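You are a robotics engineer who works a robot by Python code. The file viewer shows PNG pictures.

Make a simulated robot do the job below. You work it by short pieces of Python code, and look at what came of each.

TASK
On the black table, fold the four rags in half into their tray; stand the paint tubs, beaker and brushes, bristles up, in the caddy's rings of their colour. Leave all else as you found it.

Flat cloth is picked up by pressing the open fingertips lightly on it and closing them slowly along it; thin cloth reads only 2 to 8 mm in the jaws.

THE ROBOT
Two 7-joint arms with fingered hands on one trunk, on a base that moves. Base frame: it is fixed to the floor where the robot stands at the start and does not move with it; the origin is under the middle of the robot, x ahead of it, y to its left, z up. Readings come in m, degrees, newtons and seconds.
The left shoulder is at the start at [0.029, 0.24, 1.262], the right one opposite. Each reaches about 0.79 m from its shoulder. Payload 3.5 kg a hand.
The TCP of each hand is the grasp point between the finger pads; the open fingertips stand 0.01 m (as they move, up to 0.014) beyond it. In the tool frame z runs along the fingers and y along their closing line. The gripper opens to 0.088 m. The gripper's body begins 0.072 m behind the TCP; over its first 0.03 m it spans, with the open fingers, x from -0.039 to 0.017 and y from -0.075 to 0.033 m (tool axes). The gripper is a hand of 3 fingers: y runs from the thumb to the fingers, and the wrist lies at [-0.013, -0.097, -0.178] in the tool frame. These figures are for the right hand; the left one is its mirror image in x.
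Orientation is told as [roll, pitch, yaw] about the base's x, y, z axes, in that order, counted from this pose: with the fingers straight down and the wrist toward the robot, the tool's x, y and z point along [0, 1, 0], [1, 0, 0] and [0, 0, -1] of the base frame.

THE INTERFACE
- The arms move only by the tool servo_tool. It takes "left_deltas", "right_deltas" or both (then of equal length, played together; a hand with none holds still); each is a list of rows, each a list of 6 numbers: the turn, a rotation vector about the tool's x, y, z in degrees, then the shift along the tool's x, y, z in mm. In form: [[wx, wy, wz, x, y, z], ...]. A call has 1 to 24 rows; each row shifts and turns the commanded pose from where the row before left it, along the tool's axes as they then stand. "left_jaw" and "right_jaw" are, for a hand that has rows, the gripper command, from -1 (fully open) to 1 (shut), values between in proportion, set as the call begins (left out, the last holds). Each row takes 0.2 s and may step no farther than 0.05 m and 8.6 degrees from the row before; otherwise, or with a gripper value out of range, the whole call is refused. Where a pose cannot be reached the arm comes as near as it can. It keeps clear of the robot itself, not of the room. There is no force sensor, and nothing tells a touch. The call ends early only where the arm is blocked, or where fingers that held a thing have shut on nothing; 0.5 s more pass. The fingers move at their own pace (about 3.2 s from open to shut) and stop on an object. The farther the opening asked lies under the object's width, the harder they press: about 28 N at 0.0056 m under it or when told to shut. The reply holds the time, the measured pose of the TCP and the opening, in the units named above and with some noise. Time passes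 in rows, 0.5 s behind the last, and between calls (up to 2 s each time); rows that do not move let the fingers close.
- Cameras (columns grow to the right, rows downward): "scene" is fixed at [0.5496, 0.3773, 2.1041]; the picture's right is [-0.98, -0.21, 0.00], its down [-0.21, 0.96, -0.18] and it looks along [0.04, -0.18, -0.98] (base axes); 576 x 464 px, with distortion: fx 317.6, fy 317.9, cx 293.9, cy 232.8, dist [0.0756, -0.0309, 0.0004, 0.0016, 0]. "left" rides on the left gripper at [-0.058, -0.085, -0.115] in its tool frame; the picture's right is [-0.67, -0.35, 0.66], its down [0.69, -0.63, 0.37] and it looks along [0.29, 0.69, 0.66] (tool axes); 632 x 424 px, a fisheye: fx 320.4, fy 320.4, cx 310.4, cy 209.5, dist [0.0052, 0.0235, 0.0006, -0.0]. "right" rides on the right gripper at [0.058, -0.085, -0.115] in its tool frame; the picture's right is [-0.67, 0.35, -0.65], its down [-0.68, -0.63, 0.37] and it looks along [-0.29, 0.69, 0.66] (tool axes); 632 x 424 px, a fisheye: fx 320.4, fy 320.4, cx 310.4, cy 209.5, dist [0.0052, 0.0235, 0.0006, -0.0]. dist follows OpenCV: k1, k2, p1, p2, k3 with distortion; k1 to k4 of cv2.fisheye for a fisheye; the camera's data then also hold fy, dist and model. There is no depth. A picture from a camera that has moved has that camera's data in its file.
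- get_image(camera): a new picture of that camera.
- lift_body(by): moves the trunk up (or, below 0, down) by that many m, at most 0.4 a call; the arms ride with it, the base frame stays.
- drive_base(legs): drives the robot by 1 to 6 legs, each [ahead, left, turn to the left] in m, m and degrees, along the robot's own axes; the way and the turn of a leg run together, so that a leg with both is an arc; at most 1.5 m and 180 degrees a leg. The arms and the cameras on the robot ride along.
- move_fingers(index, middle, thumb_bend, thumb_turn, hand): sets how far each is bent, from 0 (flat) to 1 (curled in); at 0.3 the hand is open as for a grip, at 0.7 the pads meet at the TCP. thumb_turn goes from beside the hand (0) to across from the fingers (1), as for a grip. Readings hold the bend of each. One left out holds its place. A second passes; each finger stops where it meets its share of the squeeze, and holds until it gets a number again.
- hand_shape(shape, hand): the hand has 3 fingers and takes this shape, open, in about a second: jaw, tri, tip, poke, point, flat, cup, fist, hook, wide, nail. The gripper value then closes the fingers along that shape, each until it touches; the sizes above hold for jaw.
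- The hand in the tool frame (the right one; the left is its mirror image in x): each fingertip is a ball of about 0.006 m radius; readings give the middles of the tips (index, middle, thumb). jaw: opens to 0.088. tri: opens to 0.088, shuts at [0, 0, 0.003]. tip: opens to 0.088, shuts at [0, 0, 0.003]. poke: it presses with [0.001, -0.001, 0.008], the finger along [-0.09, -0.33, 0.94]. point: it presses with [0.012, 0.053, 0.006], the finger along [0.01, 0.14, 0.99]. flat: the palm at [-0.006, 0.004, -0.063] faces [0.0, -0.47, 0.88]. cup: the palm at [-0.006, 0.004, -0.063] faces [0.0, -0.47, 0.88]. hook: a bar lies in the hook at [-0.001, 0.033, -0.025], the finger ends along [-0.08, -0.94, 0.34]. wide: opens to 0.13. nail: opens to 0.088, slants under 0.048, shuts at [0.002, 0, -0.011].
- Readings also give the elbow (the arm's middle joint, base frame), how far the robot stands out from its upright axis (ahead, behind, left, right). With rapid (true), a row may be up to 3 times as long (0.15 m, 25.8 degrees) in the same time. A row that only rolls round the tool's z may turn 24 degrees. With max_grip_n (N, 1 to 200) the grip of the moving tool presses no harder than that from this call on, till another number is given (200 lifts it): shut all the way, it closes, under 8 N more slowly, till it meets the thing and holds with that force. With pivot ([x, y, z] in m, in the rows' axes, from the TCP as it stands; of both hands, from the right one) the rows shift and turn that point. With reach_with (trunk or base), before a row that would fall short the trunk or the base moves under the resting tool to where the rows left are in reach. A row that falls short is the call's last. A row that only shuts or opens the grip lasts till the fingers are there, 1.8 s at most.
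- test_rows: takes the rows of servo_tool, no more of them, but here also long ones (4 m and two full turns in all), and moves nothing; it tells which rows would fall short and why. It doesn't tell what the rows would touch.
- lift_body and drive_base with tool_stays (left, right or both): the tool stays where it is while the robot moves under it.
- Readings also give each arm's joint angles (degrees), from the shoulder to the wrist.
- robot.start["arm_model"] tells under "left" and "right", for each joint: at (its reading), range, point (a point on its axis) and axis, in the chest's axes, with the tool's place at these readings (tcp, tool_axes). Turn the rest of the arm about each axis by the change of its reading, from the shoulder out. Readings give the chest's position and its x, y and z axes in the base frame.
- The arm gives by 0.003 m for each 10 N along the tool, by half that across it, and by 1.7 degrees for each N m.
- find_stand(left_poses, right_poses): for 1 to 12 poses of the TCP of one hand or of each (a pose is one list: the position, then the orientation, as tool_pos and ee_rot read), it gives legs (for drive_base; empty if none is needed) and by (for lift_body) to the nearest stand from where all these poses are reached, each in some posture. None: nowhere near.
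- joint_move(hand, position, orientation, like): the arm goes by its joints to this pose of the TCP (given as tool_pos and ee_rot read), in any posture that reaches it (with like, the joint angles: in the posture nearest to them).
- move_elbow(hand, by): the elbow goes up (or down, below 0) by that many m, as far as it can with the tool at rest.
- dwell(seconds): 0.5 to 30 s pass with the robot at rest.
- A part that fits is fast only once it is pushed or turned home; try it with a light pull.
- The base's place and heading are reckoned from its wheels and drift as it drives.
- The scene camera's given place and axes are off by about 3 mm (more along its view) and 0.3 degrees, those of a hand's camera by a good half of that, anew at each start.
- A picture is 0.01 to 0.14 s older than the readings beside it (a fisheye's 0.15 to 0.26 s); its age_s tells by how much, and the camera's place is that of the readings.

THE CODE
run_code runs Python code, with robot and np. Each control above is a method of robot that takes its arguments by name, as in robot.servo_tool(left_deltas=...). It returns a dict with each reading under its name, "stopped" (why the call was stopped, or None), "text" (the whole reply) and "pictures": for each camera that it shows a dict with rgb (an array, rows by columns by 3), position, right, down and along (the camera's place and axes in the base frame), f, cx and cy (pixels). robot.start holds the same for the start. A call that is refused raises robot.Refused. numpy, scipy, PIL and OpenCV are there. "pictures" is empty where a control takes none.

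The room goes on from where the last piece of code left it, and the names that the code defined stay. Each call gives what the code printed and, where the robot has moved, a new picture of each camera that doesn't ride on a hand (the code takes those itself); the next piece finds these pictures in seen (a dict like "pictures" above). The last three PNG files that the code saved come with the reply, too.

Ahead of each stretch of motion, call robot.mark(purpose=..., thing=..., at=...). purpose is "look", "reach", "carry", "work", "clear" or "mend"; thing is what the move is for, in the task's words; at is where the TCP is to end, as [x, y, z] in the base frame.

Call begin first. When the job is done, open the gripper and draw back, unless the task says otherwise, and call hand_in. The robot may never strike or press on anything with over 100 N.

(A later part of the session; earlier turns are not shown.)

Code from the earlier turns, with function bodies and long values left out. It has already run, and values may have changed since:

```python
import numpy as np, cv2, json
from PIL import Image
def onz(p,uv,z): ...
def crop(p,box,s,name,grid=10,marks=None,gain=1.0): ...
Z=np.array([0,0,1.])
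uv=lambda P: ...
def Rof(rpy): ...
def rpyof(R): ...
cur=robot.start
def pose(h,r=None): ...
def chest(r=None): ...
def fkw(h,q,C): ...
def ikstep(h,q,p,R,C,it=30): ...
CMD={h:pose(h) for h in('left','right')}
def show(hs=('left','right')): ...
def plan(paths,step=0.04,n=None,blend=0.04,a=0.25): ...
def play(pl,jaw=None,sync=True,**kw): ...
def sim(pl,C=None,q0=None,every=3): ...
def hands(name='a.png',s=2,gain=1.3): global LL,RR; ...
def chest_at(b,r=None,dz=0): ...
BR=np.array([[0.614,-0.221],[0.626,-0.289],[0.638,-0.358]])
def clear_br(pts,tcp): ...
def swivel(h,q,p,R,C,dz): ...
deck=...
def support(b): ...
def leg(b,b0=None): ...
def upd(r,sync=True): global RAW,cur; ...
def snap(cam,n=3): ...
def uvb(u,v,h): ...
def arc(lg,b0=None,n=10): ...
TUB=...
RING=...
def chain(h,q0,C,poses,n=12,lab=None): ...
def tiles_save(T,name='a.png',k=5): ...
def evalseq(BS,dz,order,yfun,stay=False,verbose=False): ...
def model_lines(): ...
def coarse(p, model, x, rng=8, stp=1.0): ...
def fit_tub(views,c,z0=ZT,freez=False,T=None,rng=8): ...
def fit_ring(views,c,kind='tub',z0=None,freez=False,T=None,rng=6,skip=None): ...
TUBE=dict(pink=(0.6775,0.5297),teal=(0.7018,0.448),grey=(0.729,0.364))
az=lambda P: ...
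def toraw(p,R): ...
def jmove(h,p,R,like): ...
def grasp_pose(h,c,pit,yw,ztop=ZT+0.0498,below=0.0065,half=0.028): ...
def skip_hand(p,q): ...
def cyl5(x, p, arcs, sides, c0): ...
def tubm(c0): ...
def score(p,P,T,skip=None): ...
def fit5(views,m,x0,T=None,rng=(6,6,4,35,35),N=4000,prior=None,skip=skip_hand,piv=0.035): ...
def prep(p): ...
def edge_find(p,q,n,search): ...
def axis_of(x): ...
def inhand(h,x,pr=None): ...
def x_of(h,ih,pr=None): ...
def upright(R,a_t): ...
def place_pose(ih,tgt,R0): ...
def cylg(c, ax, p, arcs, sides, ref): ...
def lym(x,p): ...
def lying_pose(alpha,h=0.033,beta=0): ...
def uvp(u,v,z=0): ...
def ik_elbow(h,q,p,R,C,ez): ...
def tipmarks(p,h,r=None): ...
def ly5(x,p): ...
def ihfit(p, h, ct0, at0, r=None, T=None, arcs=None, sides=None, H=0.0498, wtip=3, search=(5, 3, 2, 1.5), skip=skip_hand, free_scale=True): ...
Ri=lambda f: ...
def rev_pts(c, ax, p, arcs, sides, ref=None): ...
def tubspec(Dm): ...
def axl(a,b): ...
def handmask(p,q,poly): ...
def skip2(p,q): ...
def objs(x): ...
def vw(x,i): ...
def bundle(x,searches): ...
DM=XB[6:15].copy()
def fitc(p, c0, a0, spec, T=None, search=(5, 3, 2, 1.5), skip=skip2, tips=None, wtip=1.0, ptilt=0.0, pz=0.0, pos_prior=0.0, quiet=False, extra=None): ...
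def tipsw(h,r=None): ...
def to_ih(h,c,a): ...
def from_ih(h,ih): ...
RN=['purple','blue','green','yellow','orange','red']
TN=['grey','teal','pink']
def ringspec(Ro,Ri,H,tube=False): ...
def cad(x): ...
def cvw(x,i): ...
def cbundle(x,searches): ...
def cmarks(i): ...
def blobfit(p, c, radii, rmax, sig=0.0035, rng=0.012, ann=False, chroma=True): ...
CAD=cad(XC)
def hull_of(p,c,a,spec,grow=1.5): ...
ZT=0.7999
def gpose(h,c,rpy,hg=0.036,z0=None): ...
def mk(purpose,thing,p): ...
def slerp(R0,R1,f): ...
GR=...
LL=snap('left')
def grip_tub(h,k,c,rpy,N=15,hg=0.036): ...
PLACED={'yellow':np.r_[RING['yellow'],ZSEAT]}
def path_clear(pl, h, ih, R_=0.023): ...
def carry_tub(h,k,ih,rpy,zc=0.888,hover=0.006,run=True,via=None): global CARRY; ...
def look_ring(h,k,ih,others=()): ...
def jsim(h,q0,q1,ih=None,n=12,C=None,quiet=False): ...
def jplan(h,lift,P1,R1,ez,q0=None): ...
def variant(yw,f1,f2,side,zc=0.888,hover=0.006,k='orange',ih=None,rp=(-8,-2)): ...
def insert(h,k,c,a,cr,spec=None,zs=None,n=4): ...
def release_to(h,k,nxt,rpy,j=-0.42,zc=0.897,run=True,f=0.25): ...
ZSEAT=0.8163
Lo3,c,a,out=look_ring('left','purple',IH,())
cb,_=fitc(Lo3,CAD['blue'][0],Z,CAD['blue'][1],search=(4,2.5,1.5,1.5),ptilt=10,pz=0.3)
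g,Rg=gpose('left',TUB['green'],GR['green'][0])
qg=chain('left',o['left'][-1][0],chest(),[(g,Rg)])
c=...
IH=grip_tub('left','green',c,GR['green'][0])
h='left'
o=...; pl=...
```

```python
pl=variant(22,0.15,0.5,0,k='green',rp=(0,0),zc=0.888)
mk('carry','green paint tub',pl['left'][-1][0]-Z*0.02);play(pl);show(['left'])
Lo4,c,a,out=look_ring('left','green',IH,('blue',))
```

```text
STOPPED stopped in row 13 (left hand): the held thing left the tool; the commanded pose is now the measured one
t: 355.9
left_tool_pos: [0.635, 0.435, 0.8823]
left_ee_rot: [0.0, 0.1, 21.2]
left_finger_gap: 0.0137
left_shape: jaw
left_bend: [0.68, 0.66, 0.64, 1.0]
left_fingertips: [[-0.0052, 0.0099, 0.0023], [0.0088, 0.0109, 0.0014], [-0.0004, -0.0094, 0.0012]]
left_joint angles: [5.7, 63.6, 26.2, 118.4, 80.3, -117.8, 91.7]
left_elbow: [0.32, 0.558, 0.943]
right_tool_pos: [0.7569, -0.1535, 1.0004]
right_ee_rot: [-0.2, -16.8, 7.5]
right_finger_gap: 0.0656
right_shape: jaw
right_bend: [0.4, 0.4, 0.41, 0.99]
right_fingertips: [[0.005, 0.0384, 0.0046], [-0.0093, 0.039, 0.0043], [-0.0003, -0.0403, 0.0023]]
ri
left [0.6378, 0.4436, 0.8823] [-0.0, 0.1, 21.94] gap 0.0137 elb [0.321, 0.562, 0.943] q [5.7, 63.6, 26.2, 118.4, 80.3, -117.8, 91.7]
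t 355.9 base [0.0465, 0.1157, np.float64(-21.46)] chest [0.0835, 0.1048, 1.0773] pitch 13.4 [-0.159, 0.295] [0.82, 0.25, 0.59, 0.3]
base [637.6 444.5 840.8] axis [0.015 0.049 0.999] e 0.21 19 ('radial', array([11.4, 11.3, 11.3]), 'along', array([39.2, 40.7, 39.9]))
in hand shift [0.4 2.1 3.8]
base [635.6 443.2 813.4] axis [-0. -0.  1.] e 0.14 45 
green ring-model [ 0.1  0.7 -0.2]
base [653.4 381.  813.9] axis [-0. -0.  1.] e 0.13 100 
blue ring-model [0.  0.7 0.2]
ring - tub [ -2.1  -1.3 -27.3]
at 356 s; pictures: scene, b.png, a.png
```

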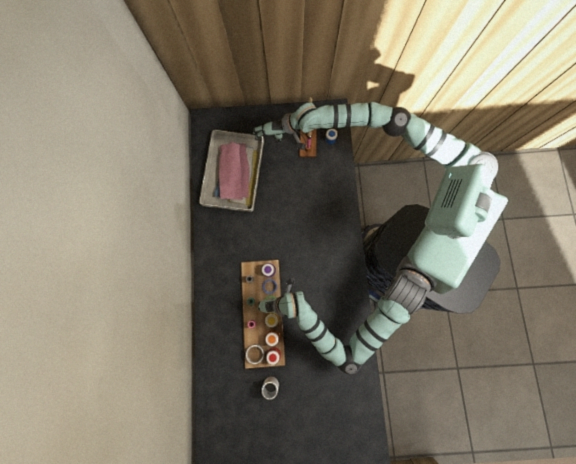

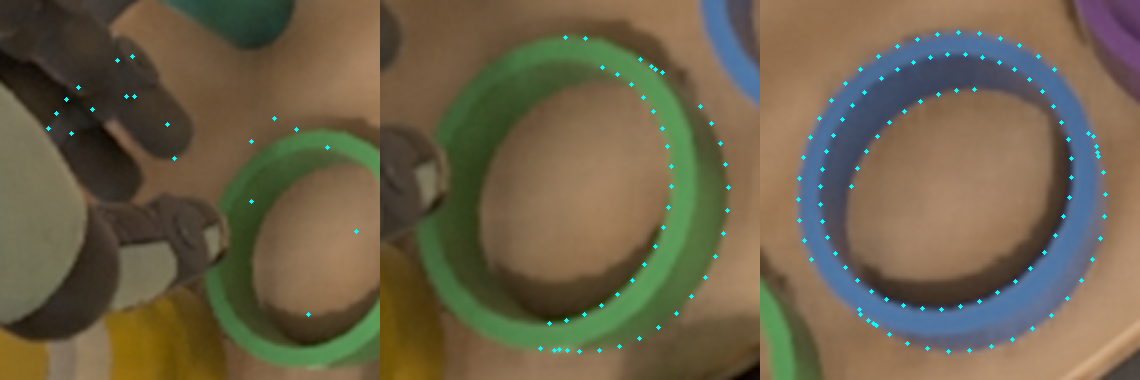

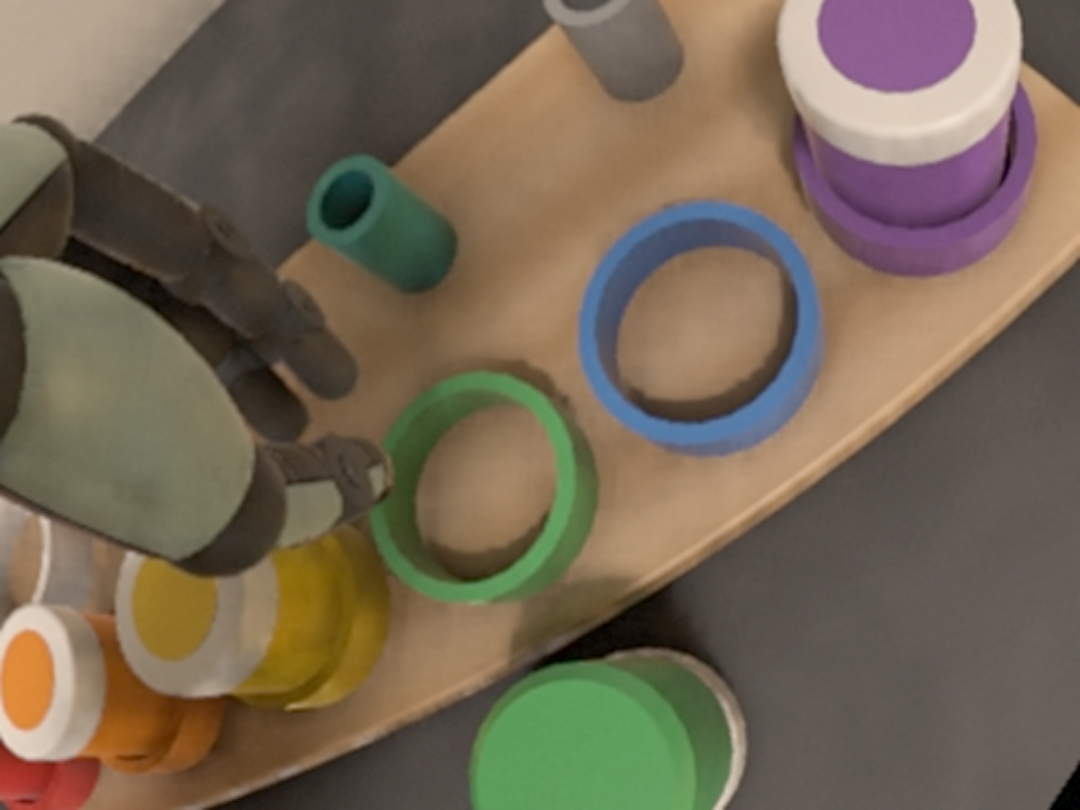

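```python
Lg1=snap('left');S=snap('scene',6)
a_=crop(Lg1,(330,280,560,424),4,None,gain=1.5,grid=20);b_=crop(S,(230,250,330,350),5.76,None,gain=1.3,grid=0)
Image.fromarray(np.hstack([a_,b_[:a_.shape[0]]])).save('a.png')
crop(Lg1,(0,0,632,424),2,'b.png',gain=1.4,grid=0)
for z in (0.80,0.851): print(z,onz(Lg1,np.array([433,412.]),z))
print(pl['left'][8][0],pl['left'][9][0],pl['left'][10][0],pl['left'][11][0],len(pl['left']))
print([ (p.round(3),round(rpyof(R)[2],1)) for p,R in pl['left']])
```

```text
0.8 [0.5612 0.4379 0.8   ]
0.851 [0.5671 0.418  0.851 ]
[0.6439 0.3813 0.9257] [0.6401 0.4196 0.9257] [0.6381 0.44   0.9084] [0.6377 0.4433 0.8851] 13
[(array([0.668, 0.142, 0.85 ]), np.float64(-12.0)), (array([0.667, 0.146, 0.874]), np.float64(-12.0)), (array([0.666, 0.159, 0.903]), np.float64(-11.8)), (array([0.663, 0.191, 0.919]), np.float64(-8.6)), (array([0.659, 0.228, 0.925]), np.float64(-4.2)), (array([0.655, 0.266, 0.926]), np.float64(1.3)), (array([0.652, 0.305, 0.926]), np.float64(6.5)), (array([0.648, 0.343, 0.926]), np.float64(11.0)), (array([0.644, 0.381, 0.926]), np.float64(15.4)), (array([0.64 , 0.42 , 0.926]), np.float64(19.9)), (array([0.638, 0.44 , 0.908]), np.float64(22.0)), (array([0.638, 0.443, 0.885]), np.float64(22.0)), (array([0.638, 0.443, 0.873]), np.float64(22.0))]
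at 356 s; pictures: a.png, b.png
```

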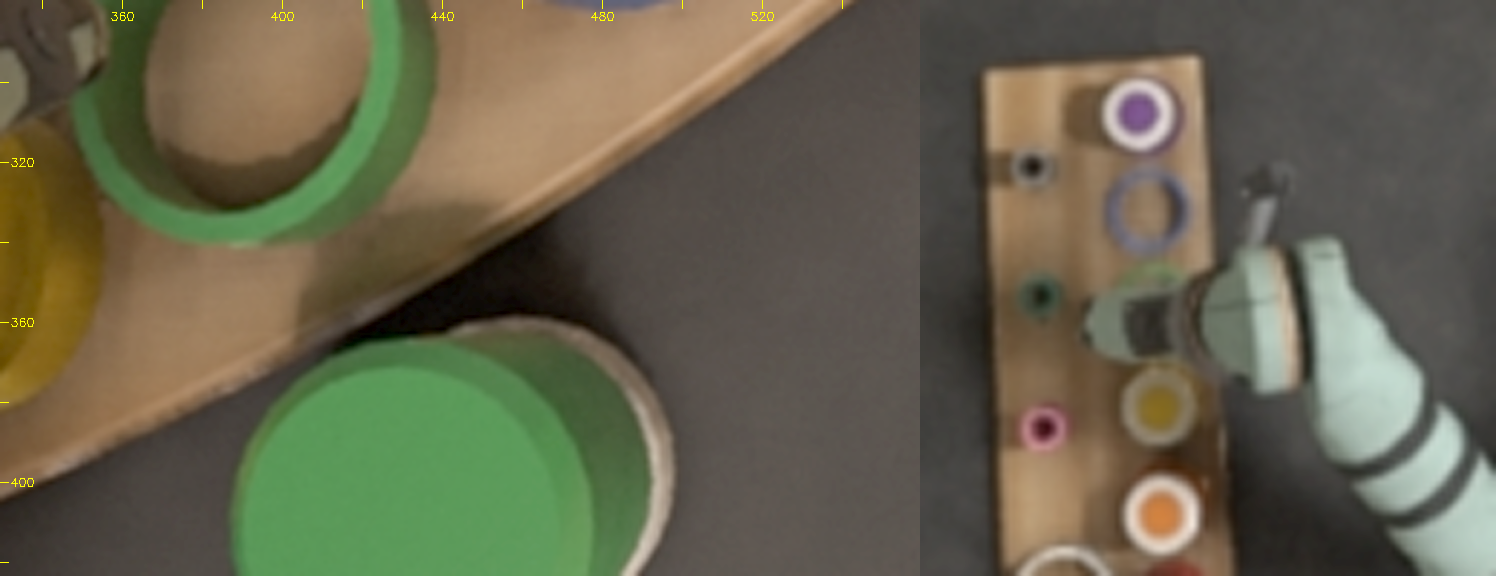

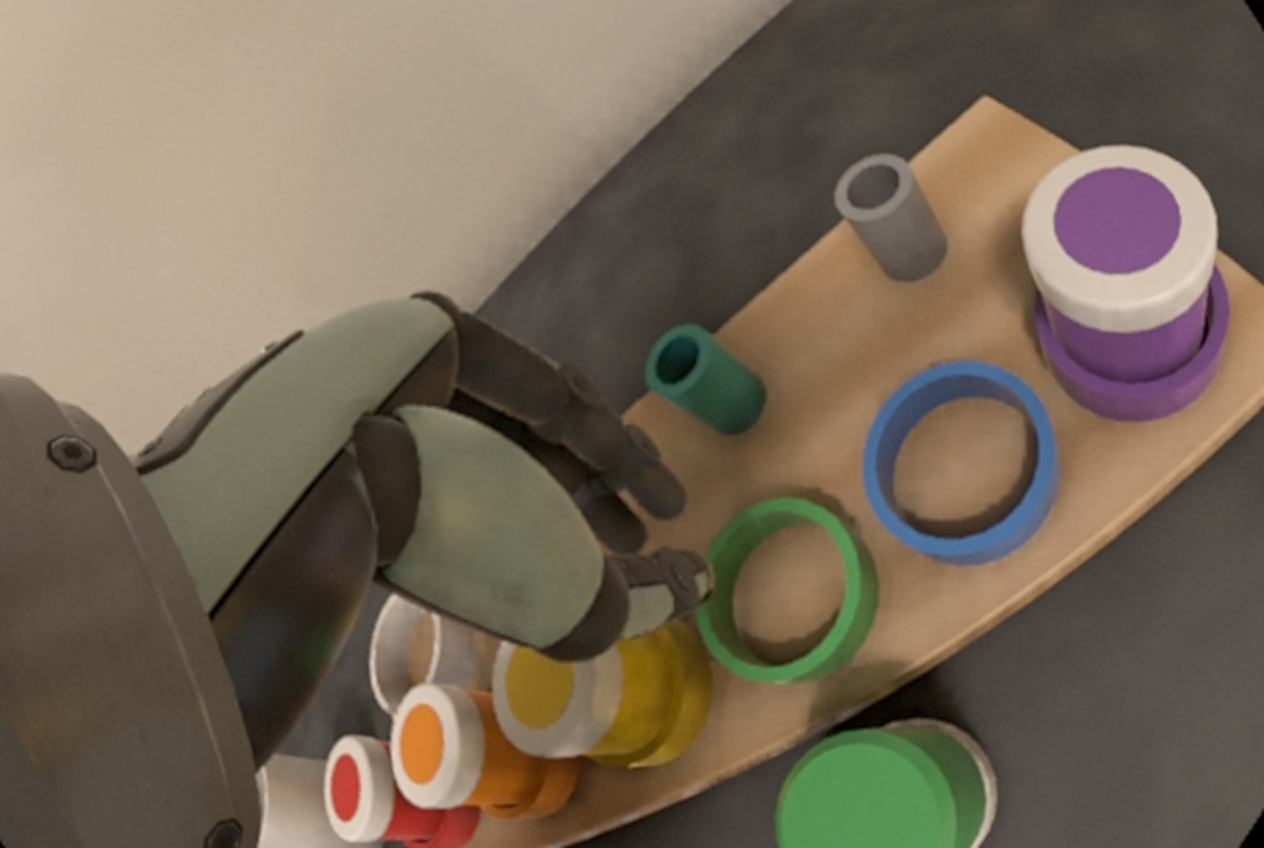

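```python
Rb_,RL_,H_=DM[0]/1000,DM[3]/1000,DM[5]/1000
ISP=([(Rb_,H_-0.003,0,1,'far',110),(RL_,0,0.002,-1,'near',75),(Rb_,0.0107,0,1,'near',60)],[(Rb_,0.014,Rb_,H_-0.006,8)])
T=[];cI,_=fitc(Lg1,[0.567,0.418,ZT+0.0005],Z,ISP,T=T,ptilt=10,pz=2,search=(6,3,2,1.5));tiles_save(T,'b.png')
C=chest();qn=np.array(cur['left_joint angles'],float)
def gp(c,rpy): R=Rof(rpy);return np.array(c)-R@np.array([0.0015,-0.0005,0.003]),R
for r1,y1 in ((-42,30),(-42,45),(-42,60),(-42,75)):
    g1,R1=gp(np.r_[cI[:2],0.829],[r1,0,y1])
    print('--- grip1',r1,y1)
    q=chain('left',qn,C,[(np.array([0.60,0.44,0.905]),slerp(CMD['left'][1],R1,0.4)),(g1-R1[:,2]*0.055,R1),(g1,R1)],lab=[None,'pre','grip'])
    for PL,y2 in (((0.66,0.20),0),((0.66,0.20),15)):
        g2,R2=gp(np.r_[PL,0.823],[r1+90,0,y2]);g3,R3=gp(np.r_[PL,0.823],[-46,0,y2]);g4,R4=gp(np.r_[RING['green'],0.85],[42,0,-10])
        chain('left',q,C,[(g1+Z*0.04,R1),(g2+Z*0.03,R2),(g2,R2),(g3,R3),(g3+Z*0.05,R3),(g4+Z*0.07,R4),(g4,R4)],lab=[None,None,' lay %d'%y2,' regrip',None,None,' ring'])
```

```text
base [567.2 420.4 800.2] axis [-0. -0.  1.] e 0.21 46 
--- grip1 -42 30
pre err 0.0000 [ -9.  25.  57. 133.  85. -95.  74.] sw 0.289 elb [0.175 0.488 0.821] minz 0.821
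grip err 0.0001 [ -4.  18.  50. 132.  74. -92.  70.] sw 0.294 elb [0.184 0.445 0.796] minz 0.796
 lay 0 err 0.0001 [  75.   50.  -70.   98.  101. -163.  133.] sw 0.428 elb [0.515 0.352 1.001] minz 1.001
 regrip err 0.0002 [ 17.  68. -12. 113.  65. -41.  84.] sw 0.374 elb [0.365 0.546 0.948] minz 0.948
 ring err 0.0001 [ 15.  95. -19. 125.  59. -98.  80.] sw 0.320 elb [0.367 0.573 1.084] minz 1.084
 lay 15 err 0.0001 [  86.   47.  -83.   87.  120. -164.  148.] sw 0.467 elb [0.526 0.317 1.036] minz 1.036
 regrip err 0.0002 [ 16.  63. -12. 120.  44. -56. 116.] sw 0.343 elb [0.358 0.537 0.925] minz 0.925
 ring err 0.0001 [ 16.  96. -21. 126.  59. -98.  81.] sw 0.320 elb [0.368 0.572 1.088] minz 1.088
--- grip1 -42 45
pre err 0.0000 [-12.  22.  51. 142.  67. -95.  93.] sw 0.245 elb [0.156 0.48  0.819] minz 0.819
grip err 0.0001 [ -7.  16.  42. 138.  54. -90.  88.] sw 0.264 elb [0.169 0.441 0.796] minz 0.796
 lay 0 err 0.0000 [  47.   21.  -22.   97.   39. -159.   82.] sw 0.432 elb [0.422 0.299 0.845] minz 0.845
 regrip err 0.0000 [ 21.  22.  21. 113.  72. -88.  62.] sw 0.373 elb [0.321 0.394 0.797] minz 0.797
 ring err 0.0001 [   8.   62.    7.  125.   51. -116.   56.] sw 0.322 elb [0.33  0.553 0.924] minz 0.924
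 lay 15 err 0.0001 [  86.   47.  -83.   87.  120. -164.  148.] sw 0.467 elb [0.526 0.317 1.036] minz 1.036
 regrip err 0.0002 [ 16.  63. -12. 120.  44. -56. 116.] sw 0.343 elb [0.358 0.537 0.925] minz 0.925
 ring err 0.0001 [ 16.  96. -21. 126.  59. -98.  81.] sw 0.320 elb [0.368 0.572 1.088] minz 1.088
--- grip1 -42 60
pre err 0.0421 [ -19.   31.   38.  144.   50. -100.  125.] sw 0.237 elb [0.146 0.518 0.851] minz 0.846
grip err 0.0369 [-17.  36.  25. 141.  37. -92. 131.] sw 0.249 elb [0.17  0.53  0.857] minz 0.857
 lay 0 err 0.0001 [  75.   50.  -70.   98.  101. -163.  133.] sw 0.428 elb [0.515 0.352 1.001] minz 1.001
 regrip err 0.0002 [ 17.  68. -12. 113.  65. -41.  84.] sw 0.374 elb [0.365 0.546 0.948] minz 0.948
 ring err 0.0001 [ 15.  95. -19. 125.  59. -98.  80.] sw 0.320 elb [0.367 0.573 1.084] minz 1.084
 lay 15 err 0.0001 [  86.   47.  -83.   87.  120. -164.  148.] sw 0.467 elb [0.526 0.317 1.036] minz 1.036
 regrip err 0.0002 [ 16.  63. -12. 120.  44. -56. 116.] sw 0.343 elb [0.358 0.537 0.925] minz 0.925
 ring err 0.0001 [ 16.  96. -21. 126.  59. -98.  81.] sw 0.320 elb [0.368 0.572 1.088] minz 1.088
--- grip1 -42 75
pre err 0.0655 [ -18.   45.   24.  144.   49. -124.  166.] sw 0.237 elb [0.19  0.559 0.889] minz 0.873
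grip err 0.0581 [ -14.   53.   12.  142.   41. -116.  172.] sw 0.247 elb [0.227 0.57  0.906] minz 0.899
 lay 0 err 0.0001 [  75.   50.  -70.   98.  101. -163.  133.] sw 0.428 elb [0.515 0.352 1.001] minz 1.001
 regrip err 0.0002 [ 17.  68. -12. 113.  65. -41.  84.] sw 0.374 elb [0.365 0.546 0.948] minz 0.948
 ring err 0.0001 [ 15.  95. -19. 125.  59. -98.  80.] sw 0.320 elb [0.367 0.573 1.084] minz 1.084
 lay 15 err 0.0000 [  93.   47.  -94.   87.  115. -148.  139.] sw 0.467 elb [0.53  0.307 1.067] minz 1.067
 regrip err 0.0002 [ 41.  88. -51. 122.  24. -44. 152.] sw 0.337 elb [0.41  0.544 1.051] minz 1.051
 ring err 0.0001 [ 52. 104. -64. 127.  57. -91.  87.] sw 0.312 elb [0.382 0.557 1.133] minz 1.133
at 356 s; pictures: b.png
```

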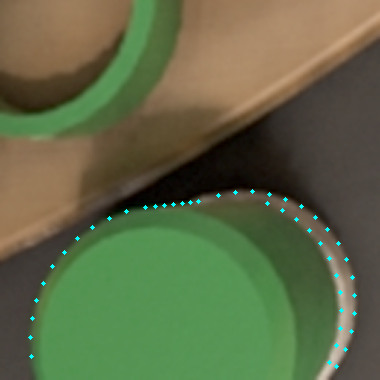

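```python
print(BR,deck)
B2=uvb(0.09,0.18,16.9+8);lg=leg(B2);print(B2,lg,[round(float(support(b)),3) for b in arc(lg)])
qL=np.array(cur['left_joint angles'],float);qR=np.array(cur['right_joint angles'],float)
for i,b in enumerate(arc(lg,n=20)):
    Cb=chest_at(b);qL,e=ikstep('left',qL,*pose('left'),Cb);qR,er=ikstep('right',qR,*pose('right'),Cb)
    if i%4==3:
        ptsr=fkw('right',qR,Cb)[2];ptsl=fkw('left',qL,Cb)[2]
        print('L',qL.round(0),round(e,4),ptsl[3].round(3),' R',qR.round(0),round(er,4),ptsr[3].round(3),round(uv(ptsr[3])[1],3),round(clear_br(ptsr,pose('right')[0]),3))
C2=chest_at(B2);print(fkw('left',qL,C2)[2][1],fkw('right',qR,C2)[2][1])
for r1,y1 in ((-42,20),(-42,35),(-42,50)):
    g1,R1=gp(np.r_[cI[:2],0.829],[r1,0,y1])
    print('--- grip1',r1,y1)
    q=chain('left',qL,C2,[(np.array([0.60,0.44,0.905]),slerp(CMD['left'][1],R1,0.4)),(g1-R1[:,2]*0.055,R1),(g1,R1)],lab=[None,'pre','grip'])
    for PL,y2 in (((0.535,0.36),-10),((0.535,0.36),-30)):
        g2,R2=gp(np.r_[PL,0.823],[r1+90,0,y2]);g3,R3=gp(np.r_[PL,0.823],[-46,0,y2]);g4,R4=gp(np.r_[RING['green'],0.85],[42,0,-15])
        chain('left',q,C2,[(g1+Z*0.04,R1),(g2+Z*0.03,R2),(g2,R2),(g3,R3),(g3+Z*0.05,R3),(g4+Z*0.07,R4),(g4,R4)],lab=[None,None,' lay %d'%y2,' regrip',None,None,' ring'])
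```

```text
[[ 0.614 -0.221]
 [ 0.626 -0.289]
 [ 0.638 -0.358]] [[ 0.2098 -0.0626]
 [ 0.2092  0.0324]
 [ 0.2003  0.1151]
 [ 0.1856  0.1452]
 [ 0.1472  0.1616]
 [ 0.1874 -0.1179]]
[0.033786827717499225, 0.19838964255421204, 24.9] [-0.0105, 0.0853, 46.36] [0.317, 0.319, 0.319, 0.318, 0.316, 0.311, 0.305, 0.303, 0.305, 0.306]
L [  29.   64.    1.  115.   79. -120.   98.] 0.0 [0.338 0.585 0.947]  R [ 114.   47. -100.   62.  102.  -35.   36.] 0.0 [ 0.352 -0.256  1.172] -0.348 0.099
L [  48.   53.  -16.  108.   76. -124.   99.] 0.0 [0.342 0.583 0.937]  R [ 115.   66. -105.   75.   95.  -33.   43.] 0.0 [ 0.358 -0.267  1.187] -0.36 0.099
L [  61.   40.  -26.   98.   70. -122.   95.] 0.0 [0.335 0.575 0.938]  R [ 115.   84. -108.   84.   93.  -33.   42.] 0.0 [ 0.358 -0.266  1.188] -0.359 0.099
L [  72.   26.  -34.   85.   63. -115.   90.] 0.0 [0.319 0.563 0.953]  R [ 115.  101. -110.   88.   95.  -34.   36.] 0.0 [ 0.353 -0.254  1.181] -0.345 0.099
L [  83.   12.  -40.   67.   58. -103.   82.] 0.0 [0.296 0.544 0.983]  R [ 115.  116. -110.   89.  101.  -36.   26.] 0.0 [ 0.345 -0.23   1.167] -0.321 0.099
[0.0229 0.4583 1.0802] [0.2203 0.0348 1.0922]
--- grip1 -42 20
pre err 0.0000 [ 51.  25. -23. 101.  66. -80.  78.] sw 0.420 elb [0.174 0.616 0.868] minz 0.868
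grip err 0.0000 [ 50.  19. -26.  96.  57. -74.  76.] sw 0.436 elb [0.177 0.588 0.851] minz 0.851
 lay -10 err 0.0000 [  76.    5.  -69.   87.   49. -130.   76.] sw 0.464 elb [0.284 0.505 0.934] minz 0.934
 regrip err 0.0000 [ 55.  20. -31.  86.  91. -72.  44.] sw 0.469 elb [0.197 0.594 0.871] minz 0.871
 ring err 0.0000 [ 86.  15. -66.  72.  47. -93.  50.] sw 0.508 elb [0.298 0.55  0.994] minz 0.994
 lay -30 err 0.0000 [  73.   15.  -70.  101.   39. -108.   54.] sw 0.419 elb [0.266 0.557 0.929] minz 0.929
 regrip err 0.0000 [ 66.  19. -35.  66. 116. -83.  21.] sw 0.523 elb [0.241 0.586 0.913] minz 0.913
 ring err 0.0000 [ 89.  17. -71.  72.  50. -91.  53.] sw 0.508 elb [0.302 0.553 1.009] minz 1.009
--- grip1 -42 35
pre err 0.0000 [ 49.  24. -27. 109.  50. -87. 102.] sw 0.387 elb [0.166 0.609 0.857] minz 0.857
grip err 0.0001 [ 49.  19. -32. 102.  41. -79. 100.] sw 0.415 elb [0.173 0.583 0.846] minz 0.846
 lay -10 err 0.0000 [  77.    5.  -69.   87.   49. -130.   77.] sw 0.464 elb [0.285 0.506 0.936] minz 0.936
 regrip err 0.0000 [ 55.  21. -32.  86.  91. -71.  44.] sw 0.469 elb [0.198 0.596 0.873] minz 0.873
 ring err 0.0000 [ 87.  15. -67.  72.  47. -93.  51.] sw 0.508 elb [0.299 0.55  0.996] minz 0.996
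 lay -30 err 0.0000 [  76.   16.  -72.  101.   41. -108.   57.] sw 0.419 elb [0.272 0.561 0.944] minz 0.944
 regrip err 0.0000 [ 67.  21. -39.  66. 119. -80.  20.] sw 0.523 elb [0.242 0.594 0.921] minz 0.921
 ring err 0.0000 [ 92.  17. -75.  72.  52. -90.  55.] sw 0.508 elb [0.304 0.554 1.022] minz 1.022
--- grip1 -42 50
pre err 0.0000 [  49.   20.  -32.  114.   39. -101.  124.] sw 0.370 elb [0.173 0.589 0.849] minz 0.849
grip err 0.0001 [ 50.  17. -38. 104.  31. -91. 124.] sw 0.408 elb [0.182 0.574 0.847] minz 0.847
 lay -10 err 0.0000 [  78.    6.  -70.   87.   51. -130.   78.] sw 0.464 elb [0.287 0.507 0.941] minz 0.941
 regrip err 0.0000 [ 56.  22. -33.  86.  92. -69.  43.] sw 0.469 elb [0.198 0.601 0.877] minz 0.877
 ring err 0.0000 [ 87.  16. -68.  72.  48. -92.  51.] sw 0.508 elb [0.3   0.551 1.   ] minz 1.000
 lay -30 err 0.0000 [  80.   17.  -76.  101.   43. -107.   61.] sw 0.419 elb [0.28  0.564 0.961] minz 0.961
 regrip err 0.0000 [ 69.  23. -44.  66. 122. -76.  18.] sw 0.523 elb [0.243 0.602 0.93 ] minz 0.930
 ring err 0.0000 [ 95.  18. -79.  73.  55. -87.  58.] sw 0.508 elb [0.307 0.554 1.037] minz 1.037
at 356 s; pictures: none, as the robot has not moved
```

```python
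for dz in (0.03,0.06,0.09):
    q0=swivel('left',qL,*pose('left'),C2,dz)
    for r1,y1 in ((-42,35),):
        g1,R1=gp(np.r_[cI[:2],0.829],[r1,0,y1])
        print('--- dz',dz,q0.round(0))
        q=chain('left',q0,C2,[(np.array([0.60,0.44,0.905]),slerp(CMD['left'][1],R1,0.4)),(g1-R1[:,2]*0.055,R1),(g1,R1)],lab=[None,'pre','grip'])
        for PL,y2 in (((0.535,0.36),-10),):
            g2,R2=gp(np.r_[PL,0.823],[r1+90,0,y2]);g3,R3=gp(np.r_[PL,0.823],[-46,0,y2]);g4,R4=gp(np.r_[RING['green'],0.85],[42,0,-15]);gb,Rb=gp([0.566,0.733,0.87],[0,0,25]);gw,Rw=gp([*RING['white'],0.885],[-8,-2,22])
            chain('left',q,C2,[(g1+Z*0.04,R1),(g2+Z*0.03,R2),(g2,R2),(g3,R3),(g3+Z*0.05,R3),(g4+Z*0.07,R4),(g4,R4),(g4+Z*0.07,R4),(gb+Z*0.05,Rb),(gb,Rb),(gb+Z*0.05,Rb),(gw+Z*0.03,Rw),(gw,Rw)],lab=[None,None,' lay %d'%y2,' regrip',None,None,' ring',None,None,' beaker',None,None,' white'])
```

```text
--- dz 0.03 [ 88.  17. -52.  67.  66. -98.  86.]
pre err 0.0000 [ 56.  35. -38. 110.  52. -79. 112.] sw 0.386 elb [0.17  0.654 0.9  ] minz 0.900
grip err 0.0001 [ 55.  28. -42. 102.  43. -74. 111.] sw 0.414 elb [0.183 0.624 0.882] minz 0.882
 lay -10 err 0.0000 [  85.    8.  -78.   88.   59. -128.   85.] sw 0.464 elb [0.302 0.513 0.976] minz 0.976
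 regrip err 0.0000 [ 60.  28. -43.  86.  95. -60.  43.] sw 0.468 elb [0.203 0.626 0.902] minz 0.902
 ring err 0.0000 [ 92.  18. -76.  72.  53. -89.  56.] sw 0.508 elb [0.305 0.554 1.025] minz 1.025
 beaker err 0.0000 [ 78.  52. -52.  70.  78. -76.  57.] sw 0.514 elb [0.187 0.707 1.03 ] minz 1.030
 white err 0.0000 [ 87.  35. -52.  54.  77. -70.  54.] sw 0.550 elb [0.258 0.643 1.034] minz 1.034
--- dz 0.06 [ 94.  21. -64.  67.  73. -91.  90.]
pre err 0.0000 [ 65.  44. -51. 110.  52. -71. 121.] sw 0.384 elb [0.177 0.685 0.951] minz 0.951
grip err 0.0001 [ 63.  36. -54. 102.  44. -68. 121.] sw 0.413 elb [0.195 0.654 0.925] minz 0.925
 lay -10 err 0.0000 [  95.    9.  -87.   88.   67. -122.   92.] sw 0.463 elb [0.315 0.511 1.02 ] minz 1.020
 regrip err 0.0000 [ 66.  34. -53.  86. 100. -50.  41.] sw 0.467 elb [0.21  0.646 0.934] minz 0.934
 ring err 0.0000 [ 98.  19. -85.  73.  58. -85.  60.] sw 0.507 elb [0.31  0.552 1.054] minz 1.054
 beaker err 0.0000 [ 85.  56. -66.  70.  83. -68.  58.] sw 0.513 elb [0.187 0.712 1.062] minz 1.062
 white err 0.0000 [ 91.  38. -65.  54.  84. -63.  56.] sw 0.550 elb [0.257 0.649 1.058] minz 1.058
--- dz 0.09 [100.  24. -75.  67.  79. -84.  92.]
pre err 0.0000 [ 74.  49. -63. 110.  50. -64. 130.] sw 0.383 elb [0.186 0.7   0.998] minz 0.998
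grip err 0.0000 [ 72.  41. -66. 103.  43. -63. 131.] sw 0.411 elb [0.207 0.67  0.968] minz 0.968
 lay -10 err 0.0000 [ 103.    9.  -96.   88.   73. -115.   96.] sw 0.463 elb [0.323 0.5   1.061] minz 1.061
 regrip err 0.0001 [ 72.  37. -63.  87. 105. -41.  39.] sw 0.467 elb [0.218 0.659 0.964] minz 0.964
 ring err 0.0000 [105.  19. -94.  73.  63. -80.  64.] sw 0.507 elb [0.314 0.545 1.083] minz 1.083
 beaker err 0.0000 [ 93.  57. -80.  70.  88. -60.  59.] sw 0.513 elb [0.19  0.711 1.091] minz 1.091
 white err 0.0000 [ 97.  40. -78.  54.  91. -57.  56.] sw 0.549 elb [0.258 0.65  1.081] minz 1.081
at 356 s; pictures: none, as the robot has not moved
```

```python
BRW={'pink':np.array([0.622,-0.219]),'grey':np.array([0.634,-0.287]),'teal':np.array([0.646,-0.356])};BLUE=np.array([0.535,-0.293])
def gpr(c,rpy): R=Rof(rpy);return np.array(c)-R@np.array([-0.0015,-0.0005,0.003]),R
for B2 in (uvb(0.084,0.22,16.9+8),uvb(0.084,0.24,16.9+4)):
    lg=leg(B2);print('=====',np.round(B2,3),lg,max(round(float(support(b)),3) for b in arc(lg)))
    qL=np.array(cur['left_joint angles'],float);qR=np.array(cur['right_joint angles'],float)
    for i,b in enumerate(arc(lg,n=20)):
        Cb=chest_at(b);qL,e=ikstep('left',qL,*pose('left'),Cb);qR,er=ikstep('right',qR,*pose('right'),Cb)
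    C2=chest_at(B2);ptsr=fkw('right',qR,C2)[2];ptsl=fkw('left',qL,C2)[2];shL,shR=ptsl[1],ptsr[1]
    print('L',qL.round(0),round(e,4),ptsl[3].round(3),' R',qR.round(0),round(er,4),ptsr[3].round(3),shL.round(3),shR.round(3))
    azr=lambda P:float(np.degrees(np.arctan2(P[1]-shR[1],P[0]-shR[0])))
    gb,Rb=gpr([*BLUE,0.836],[0,0,azr(BLUE)+10]);rb,Rr=gpr([*RING['blue'],0.852],[0,0,25])
    q,e=ik_elbow('right',qR,gb+Z*0.06,Rb,C2,1.0)
    poses=[(gb,Rb),(gb+Z*0.085,Rb),(rb+Z*0.07,Rr),(rb,Rr),(rb+Z*0.1,Rr)];lab=['blue',None,None,'blue ring',None]
    for k in ('pink','teal','grey'):
        g,Rg=gpr([*BRW[k],0.91],[0,0,azr(BRW[k])]);t,Rt=gpr([*TUBE[k],0.912],[0,0,azr(TUBE[k])])
        poses+=[(g+Z*0.08,Rg),(g,Rg),(g+Z*0.07,Rg),(t+Z*0.07,Rt),(t,Rt),(t+Z*0.08,Rt)];lab+=[None,k,None,k+' over',k+' tube',None]
    chain('right',q,C2,poses,lab=lab)
```

```text
===== [ 0.016  0.235 24.9  ] [-0.0272, 0.1234, 46.36] 0.32
L [ 87.   7. -43.  57.  57. -99.  82.] 0.0 [0.293 0.547 1.001]  R [ 107.  113. -106.   78.  118.  -34.    8.] 0.0 [ 0.341 -0.187  1.17 ] [0.006 0.495 1.082] [0.204 0.071 1.09 ]
blue err 0.0001 [ 113.  145. -128.  104.   72.  -51.   75.] sw 0.408 elb [ 0.186 -0.229  1.124] minz 1.124
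blue ring err 0.0001 [102.  53. -95.  91.  78. -64.  92.] sw 0.453 elb [0.504 0.065 1.123] minz 1.123
pink err 0.0001 [ 110.  130. -114.  102.   84.  -65.   82.] sw 0.413 elb [ 0.26  -0.219  1.153] minz 1.153
pink over err 0.0002 [112.  22. -81.  33. 109. -69.  37.] sw 0.579 elb [0.458 0.229 1.137] minz 1.137
pink tube err 0.0001 [106.  22. -84.  37. 103. -61.  39.] sw 0.574 elb [0.465 0.222 1.104] minz 1.104
teal err 0.0001 [ 108.  121. -123.   68.  102.  -51.   58.] sw 0.519 elb [ 0.305 -0.206  1.159] minz 1.159
teal over err 0.0002 [112.  41. -88.  57. 106. -67.  51.] sw 0.544 elb [0.49  0.141 1.158] minz 1.158
teal tube err 0.0000 [106.  40. -90.  59.  99. -59.  53.] sw 0.539 elb [0.496 0.14  1.127] minz 1.127
grey err 0.0001 [ 114.  128. -119.   87.   89.  -61.   72.] sw 0.464 elb [ 0.272 -0.218  1.15 ] minz 1.150
grey over err 0.0001 [113.  53. -94.  68. 106. -64.  57.] sw 0.519 elb [0.494 0.076 1.176] minz 1.154
grey tube err 0.0001 [108.  52. -96.  70.  98. -56.  60.] sw 0.514 elb [0.501 0.077 1.146] minz 1.146
===== [ 0.011  0.254 20.9  ] [-0.0374, 0.1414, 42.36] 0.322
L [  85.   10.  -42.   61.   57. -103.   87.] 0.0 [0.304 0.563 0.994]  R [ 101.  106. -100.   71.  125.  -34.    1.] 0.0 [ 0.34  -0.171  1.168] [0.018 0.514 1.081] [0.186 0.077 1.087]
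blue err 0.0002 [ 136.  147. -135.   98.   73.  -63.   66.] sw 0.428 elb [ 0.168 -0.222  1.063] minz 1.063
blue ring err 0.0001 [ 117.   46. -116.   87.   82.  -47.   91.] sw 0.464 elb [0.475 0.099 1.176] minz 1.176
pink err 0.0001 [ 145.  130. -137.   96.   82.  -74.   77.] sw 0.437 elb [ 0.252 -0.215  1.108] minz 1.108
pink over err 0.0001 [117.  15. -96.  22. 128. -65.  28.] sw 0.587 elb [0.426 0.255 1.14 ] minz 1.126
pink tube err 0.0001 [ 111.   16. -100.   29.  122.  -55.   31.] sw 0.583 elb [0.437 0.245 1.113] minz 1.113
teal err 0.0002 [ 129.  111. -147.   59.  109.  -48.   51.] sw 0.539 elb [ 0.312 -0.187  1.161] minz 1.152
teal over err 0.0002 [ 119.   35. -104.   51.  121.  -57.   43.] sw 0.555 elb [0.462 0.162 1.182] minz 1.147
teal tube err 0.0000 [ 114.   33. -108.   54.  114.  -49.   46.] sw 0.550 elb [0.469 0.164 1.152] minz 1.152
grey err 0.0001 [ 149.  127. -143.   80.   85.  -68.   68.] sw 0.487 elb [ 0.267 -0.211  1.114] minz 1.114
grey over err 0.0001 [ 124.   46. -115.   62.  121.  -52.   48.] sw 0.532 elb [0.463 0.106 1.208] minz 1.125
grey tube err 0.0001 [ 119.   44. -118.   64.  113.  -43.   51.] sw 0.527 elb [0.472 0.112 1.181] minz 1.181
at 356 s; pictures: none, as the robot has not moved
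```

```python
B2=uvb(0.084,0.22,16.9+7.5);Bm=uvb(0.071,0.16,1.5)
l1=leg(Bm);l2=leg(B2,Bm);print(l1,l2,[round(float(support(b)),3) for b in arc(l1)+arc(l2,Bm)])
g1,R1=gp(np.r_[cI[:2],0.829],[-42,0,35])
mk('mend','green paint tub',g1)
Lb2=Lg1;Rb2=snap('right')
r=robot.drive_base(legs=[l1,l2],tool_stays='both');upd(r);print(r['stopped'],r['text'][:200]);show()
hands()
```

```text
[-0.035, 0.0532, 22.96] [0.0089, 0.0612, 22.9] [0.314, 0.314, 0.313, 0.311, 0.309, 0.307, 0.305, 0.302, 0.299, 0.295, 0.295, 0.294, 0.293, 0.291, 0.291, 0.292, 0.293, 0.296, 0.298, 0.3]
None t: 363.8
left_tool_pos: [0.6352, 0.4347, 0.8827]
left_ee_rot: [0.1, 0.0, 21.2]
left_finger_gap: 0.0
left_shape: jaw
left_bend: [0.7, 0.71, 0.7, 1.0]
left_fingertips: [[-0.007, 0.0008, 0.0033], [0.0101
left [0.638, 0.4433, 0.8827] [0.1, 0.0, 21.94] gap 0.0 elb [0.292, 0.548, 0.991] q [85.4, 6.8, -39.4, 60.5, 54.9, -102.6, 82.7]
right [0.7666, -0.1441, 1.0001] [-0.1, -16.7, 8.24] gap 0.0656 elb [0.335, -0.19, 1.169] q [99.7, 113.6, -98.0, 79.2, 117.3, -34.4, 8.9]
t 363.8 base [0.0085, 0.237, np.float64(24.14)] chest [0.0529, 0.2545, 1.0762] pitch 13.5 [-0.158, 0.296] [0.69, 0.25, 0.31, 0.69]
at 367 s; pictures: scene, a.png
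```

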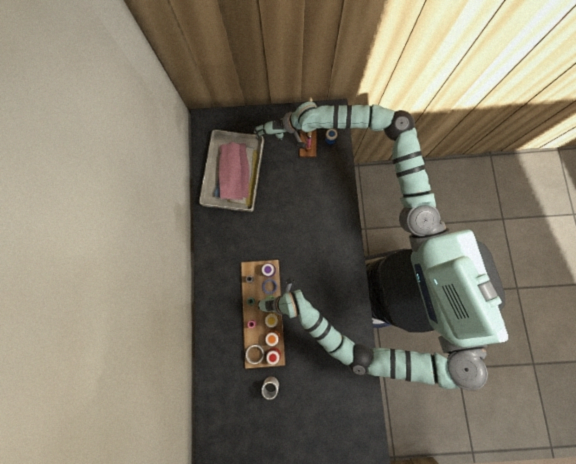

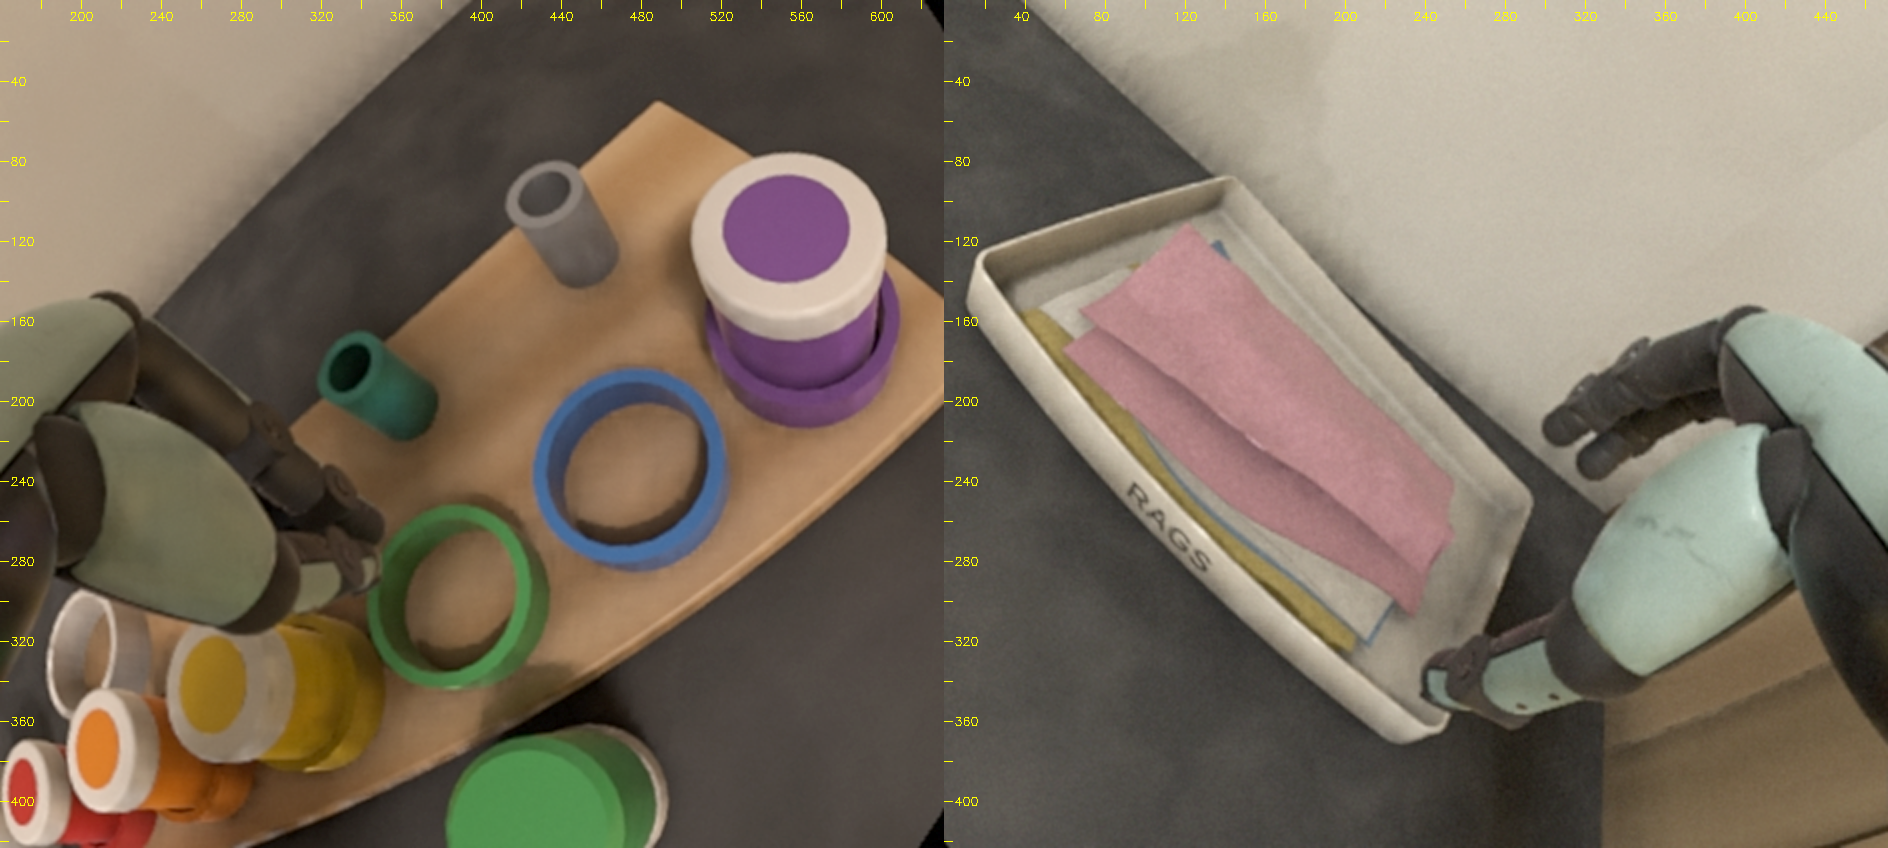

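```python
Lg2=LL;T=[];NEW={}
for k in ('green','blue','teal','grey'):
    c0_,_=fitc(Lg1,CAD[k][0],Z,CAD[k][1],search=(4,2.5,1.5,1.5),ptilt=10,pz=1,quiet=True)
    c1_,_=fitc(Lg2,CAD[k][0]+np.array([-0.002,0.001,0]),Z,CAD[k][1],search=(4,2.5,1.5,1.5),ptilt=10,pz=1,quiet=True,T=T);NEW[k]=c1_
    print(k,((c0_-CAD[k][0])*1000).round(1),((c1_-CAD[k][0])*1000).round(1))
cI,_=fitc(Lg2,cI+np.array([-0.002,0.001,0]),Z,ISP,T=T,ptilt=10,pz=2,search=(4,3,2,1.5));tiles_save(T,'b.png')
C2=chest();qL=np.array(cur['left_joint angles'],float)
q0=swivel('left',qL,*pose('left'),C2,0.06)
g1,R1=gp(np.r_[cI[:2],0.829],[-42,0,35])
q=chain('left',q0,C2,[(np.array([0.61,0.44,0.905]),slerp(CMD['left'][1],R1,0.25)),(g1-R1[:,2]*0.055,R1),(g1,R1)],lab=[None,'pre','grip'])
PL,y2=(0.54,0.355),-10
g2,R2=gp(np.r_[PL,0.823],[48,0,y2]);g3,R3=gp(np.r_[PL,0.823],[-46,0,y2]);g4,R4=gp(np.r_[RING['green'],0.85],[42,0,-15])
chain('left',q,C2,[(g1+Z*0.04,R1),(g2+Z*0.03,R2),(g2,R2),(g3,R3),(g3+Z*0.05,R3),(g4+Z*0.07,R4),(g4,R4)],lab=[None,None,' lay %d'%y2,' regrip',None,None,' ring'])
print(g1,g1-R1[:,2]*0.055)
```

```text
green [0.  0.7 0.2] [-0.6  3.6 -0.1]
blue [0.  0.7 0.3] [-0.4  3.7  0.1]
teal [0.3 0.7 0.1] [-0.4  4.  -0.1]
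grey [-0.1  0.8  0.3] [-0.6  4.1  0.3]
base [566.7 422.9 800. ] axis [-0. -0.  1.] e 0.19 46 
pre err 0.0000 [ 68.  39. -54. 108.  50. -74. 127.] sw 0.392 elb [0.191 0.704 0.954] minz 0.954
grip err 0.0001 [ 67.  32. -58. 100.  42. -70. 126.] sw 0.423 elb [0.207 0.672 0.931] minz 0.931
 lay -10 err 0.0000 [  98.    1.  -88.   76.   68. -118.   89.] sw 0.497 elb [0.31  0.5   1.027] minz 1.027
 regrip err 0.0000 [ 69.  28. -55.  82.  95. -48.  45.] sw 0.480 elb [0.223 0.655 0.933] minz 0.933
 ring err 0.0001 [101.  12. -86.  65.  60. -84.  60.] sw 0.527 elb [0.309 0.55  1.056] minz 1.056
[0.5666 0.424  0.8322] [0.5455 0.4541 0.8731]
at 367 s; pictures: b.png
```

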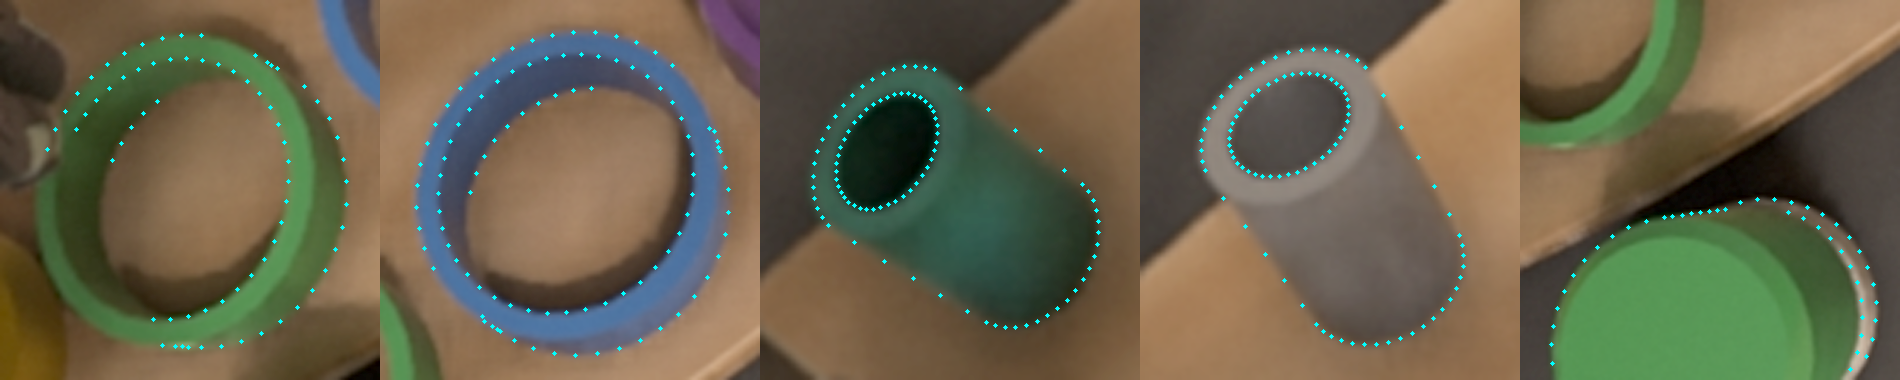

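```python
dS=np.array([-0.0005,0.0038,0])
CAD={k:(v[0]+dS,v[1]) for k,v in CAD.items()}
for k in RN+['white']: RING[k]=CAD[k][0][:2].copy()
for k in TN: TUBE[k]=CAD[k][0][:2].copy()
for k in PLACED: PLACED[k]=np.r_[RING[k],ZSEAT]
g1,R1=gp(np.r_[cI[:2],0.830],[-42,0,37]);mk('mend','green paint tub',g1)
r=robot.move_elbow(hand='left',by=0.06);upd(r,sync=False);show(['left'])
pl=plan({'left':[(np.array([0.605,0.445,0.905]),slerp(CMD['left'][1],R1,0.4)),(g1-R1[:,2]*0.075,slerp(CMD['left'][1],R1,0.9)),(g1-R1[:,2]*0.052,R1)]},n=9);o=sim(pl)
play(pl,jaw=-0.24);show(['left']);print(cur['left_fingertips'])
Lg3=snap('left');T=[]
cI2,_=fitc(Lg3,cI,Z,ISP,T=T,ptilt=10,pz=1,search=(4,3,2,1.5))
Image.fromarray(np.hstack([cv2.resize(T[0],(636,636)),crop(Lg3,(0,0,632,424),1.5,None,gain=1.4,grid=0)])).save('a.png')
```

```text
left [0.6381, 0.4432, 0.8827] [0.1, -0.1, 22.04] gap 0.0 elb [0.299, 0.575, 1.048] q [96.0, 15.9, -64.0, 61.0, 72.7, -91.2, 90.7]
t 368.4 base [0.0085, 0.237, np.float64(24.14)] chest [0.0528, 0.2544, 1.0766] pitch 13.5 [-0.158, 0.296] [0.69, 0.25, 0.3, 0.69]
left 0 tcp [0.634 0.444 0.886] elb [0.299 0.584 1.045] v 0.472 q [ 95.  17. -64.  64.  72. -91.  93.] err 0.0002
left 3 tcp [0.599 0.447 0.902] elb [0.267 0.648 1.025] v 0.543 q [ 88.  29. -60.  86.  69. -89. 110.] err 0.0000
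left 6 tcp [0.545 0.462 0.891] elb [0.205 0.705 0.98 ] v 0.615 q [ 74.  40. -55. 108.  58. -82. 126.] err 0.0000
left 8 tcp [0.546 0.452 0.872] elb [0.194 0.7   0.951] v 0.613 q [ 68.  38. -55. 108.  48. -76. 130.] err 0.0000
left meas-cmd mm [-0.7427 -0.2406  0.4233] deg [-0.2 -0.1 -0.2]
left [0.5449, 0.4515, 0.8723] [-42.2, 0.0, 36.84] gap 0.0558 elb [0.188, 0.7, 0.95] q [67.4, 38.3, -53.7, 108.7, 48.5, -76.7, 129.4]
t 371.0 base [0.0085, 0.237, np.float64(24.14)] chest [0.0524, 0.2548, 1.0769] pitch 13.4 [-0.158, 0.296] [0.63, 0.25, 0.41, 0.69]
[[-0.005, 0.0336, 0.0039], [0.0103, 0.0327, 0.0027], [0.0002, -0.0344, 0.0019]]
base [567.4 421.9 799.8] axis [0. 0. 1.] e 0.20 54
at 371 s; pictures: scene, a.png
```

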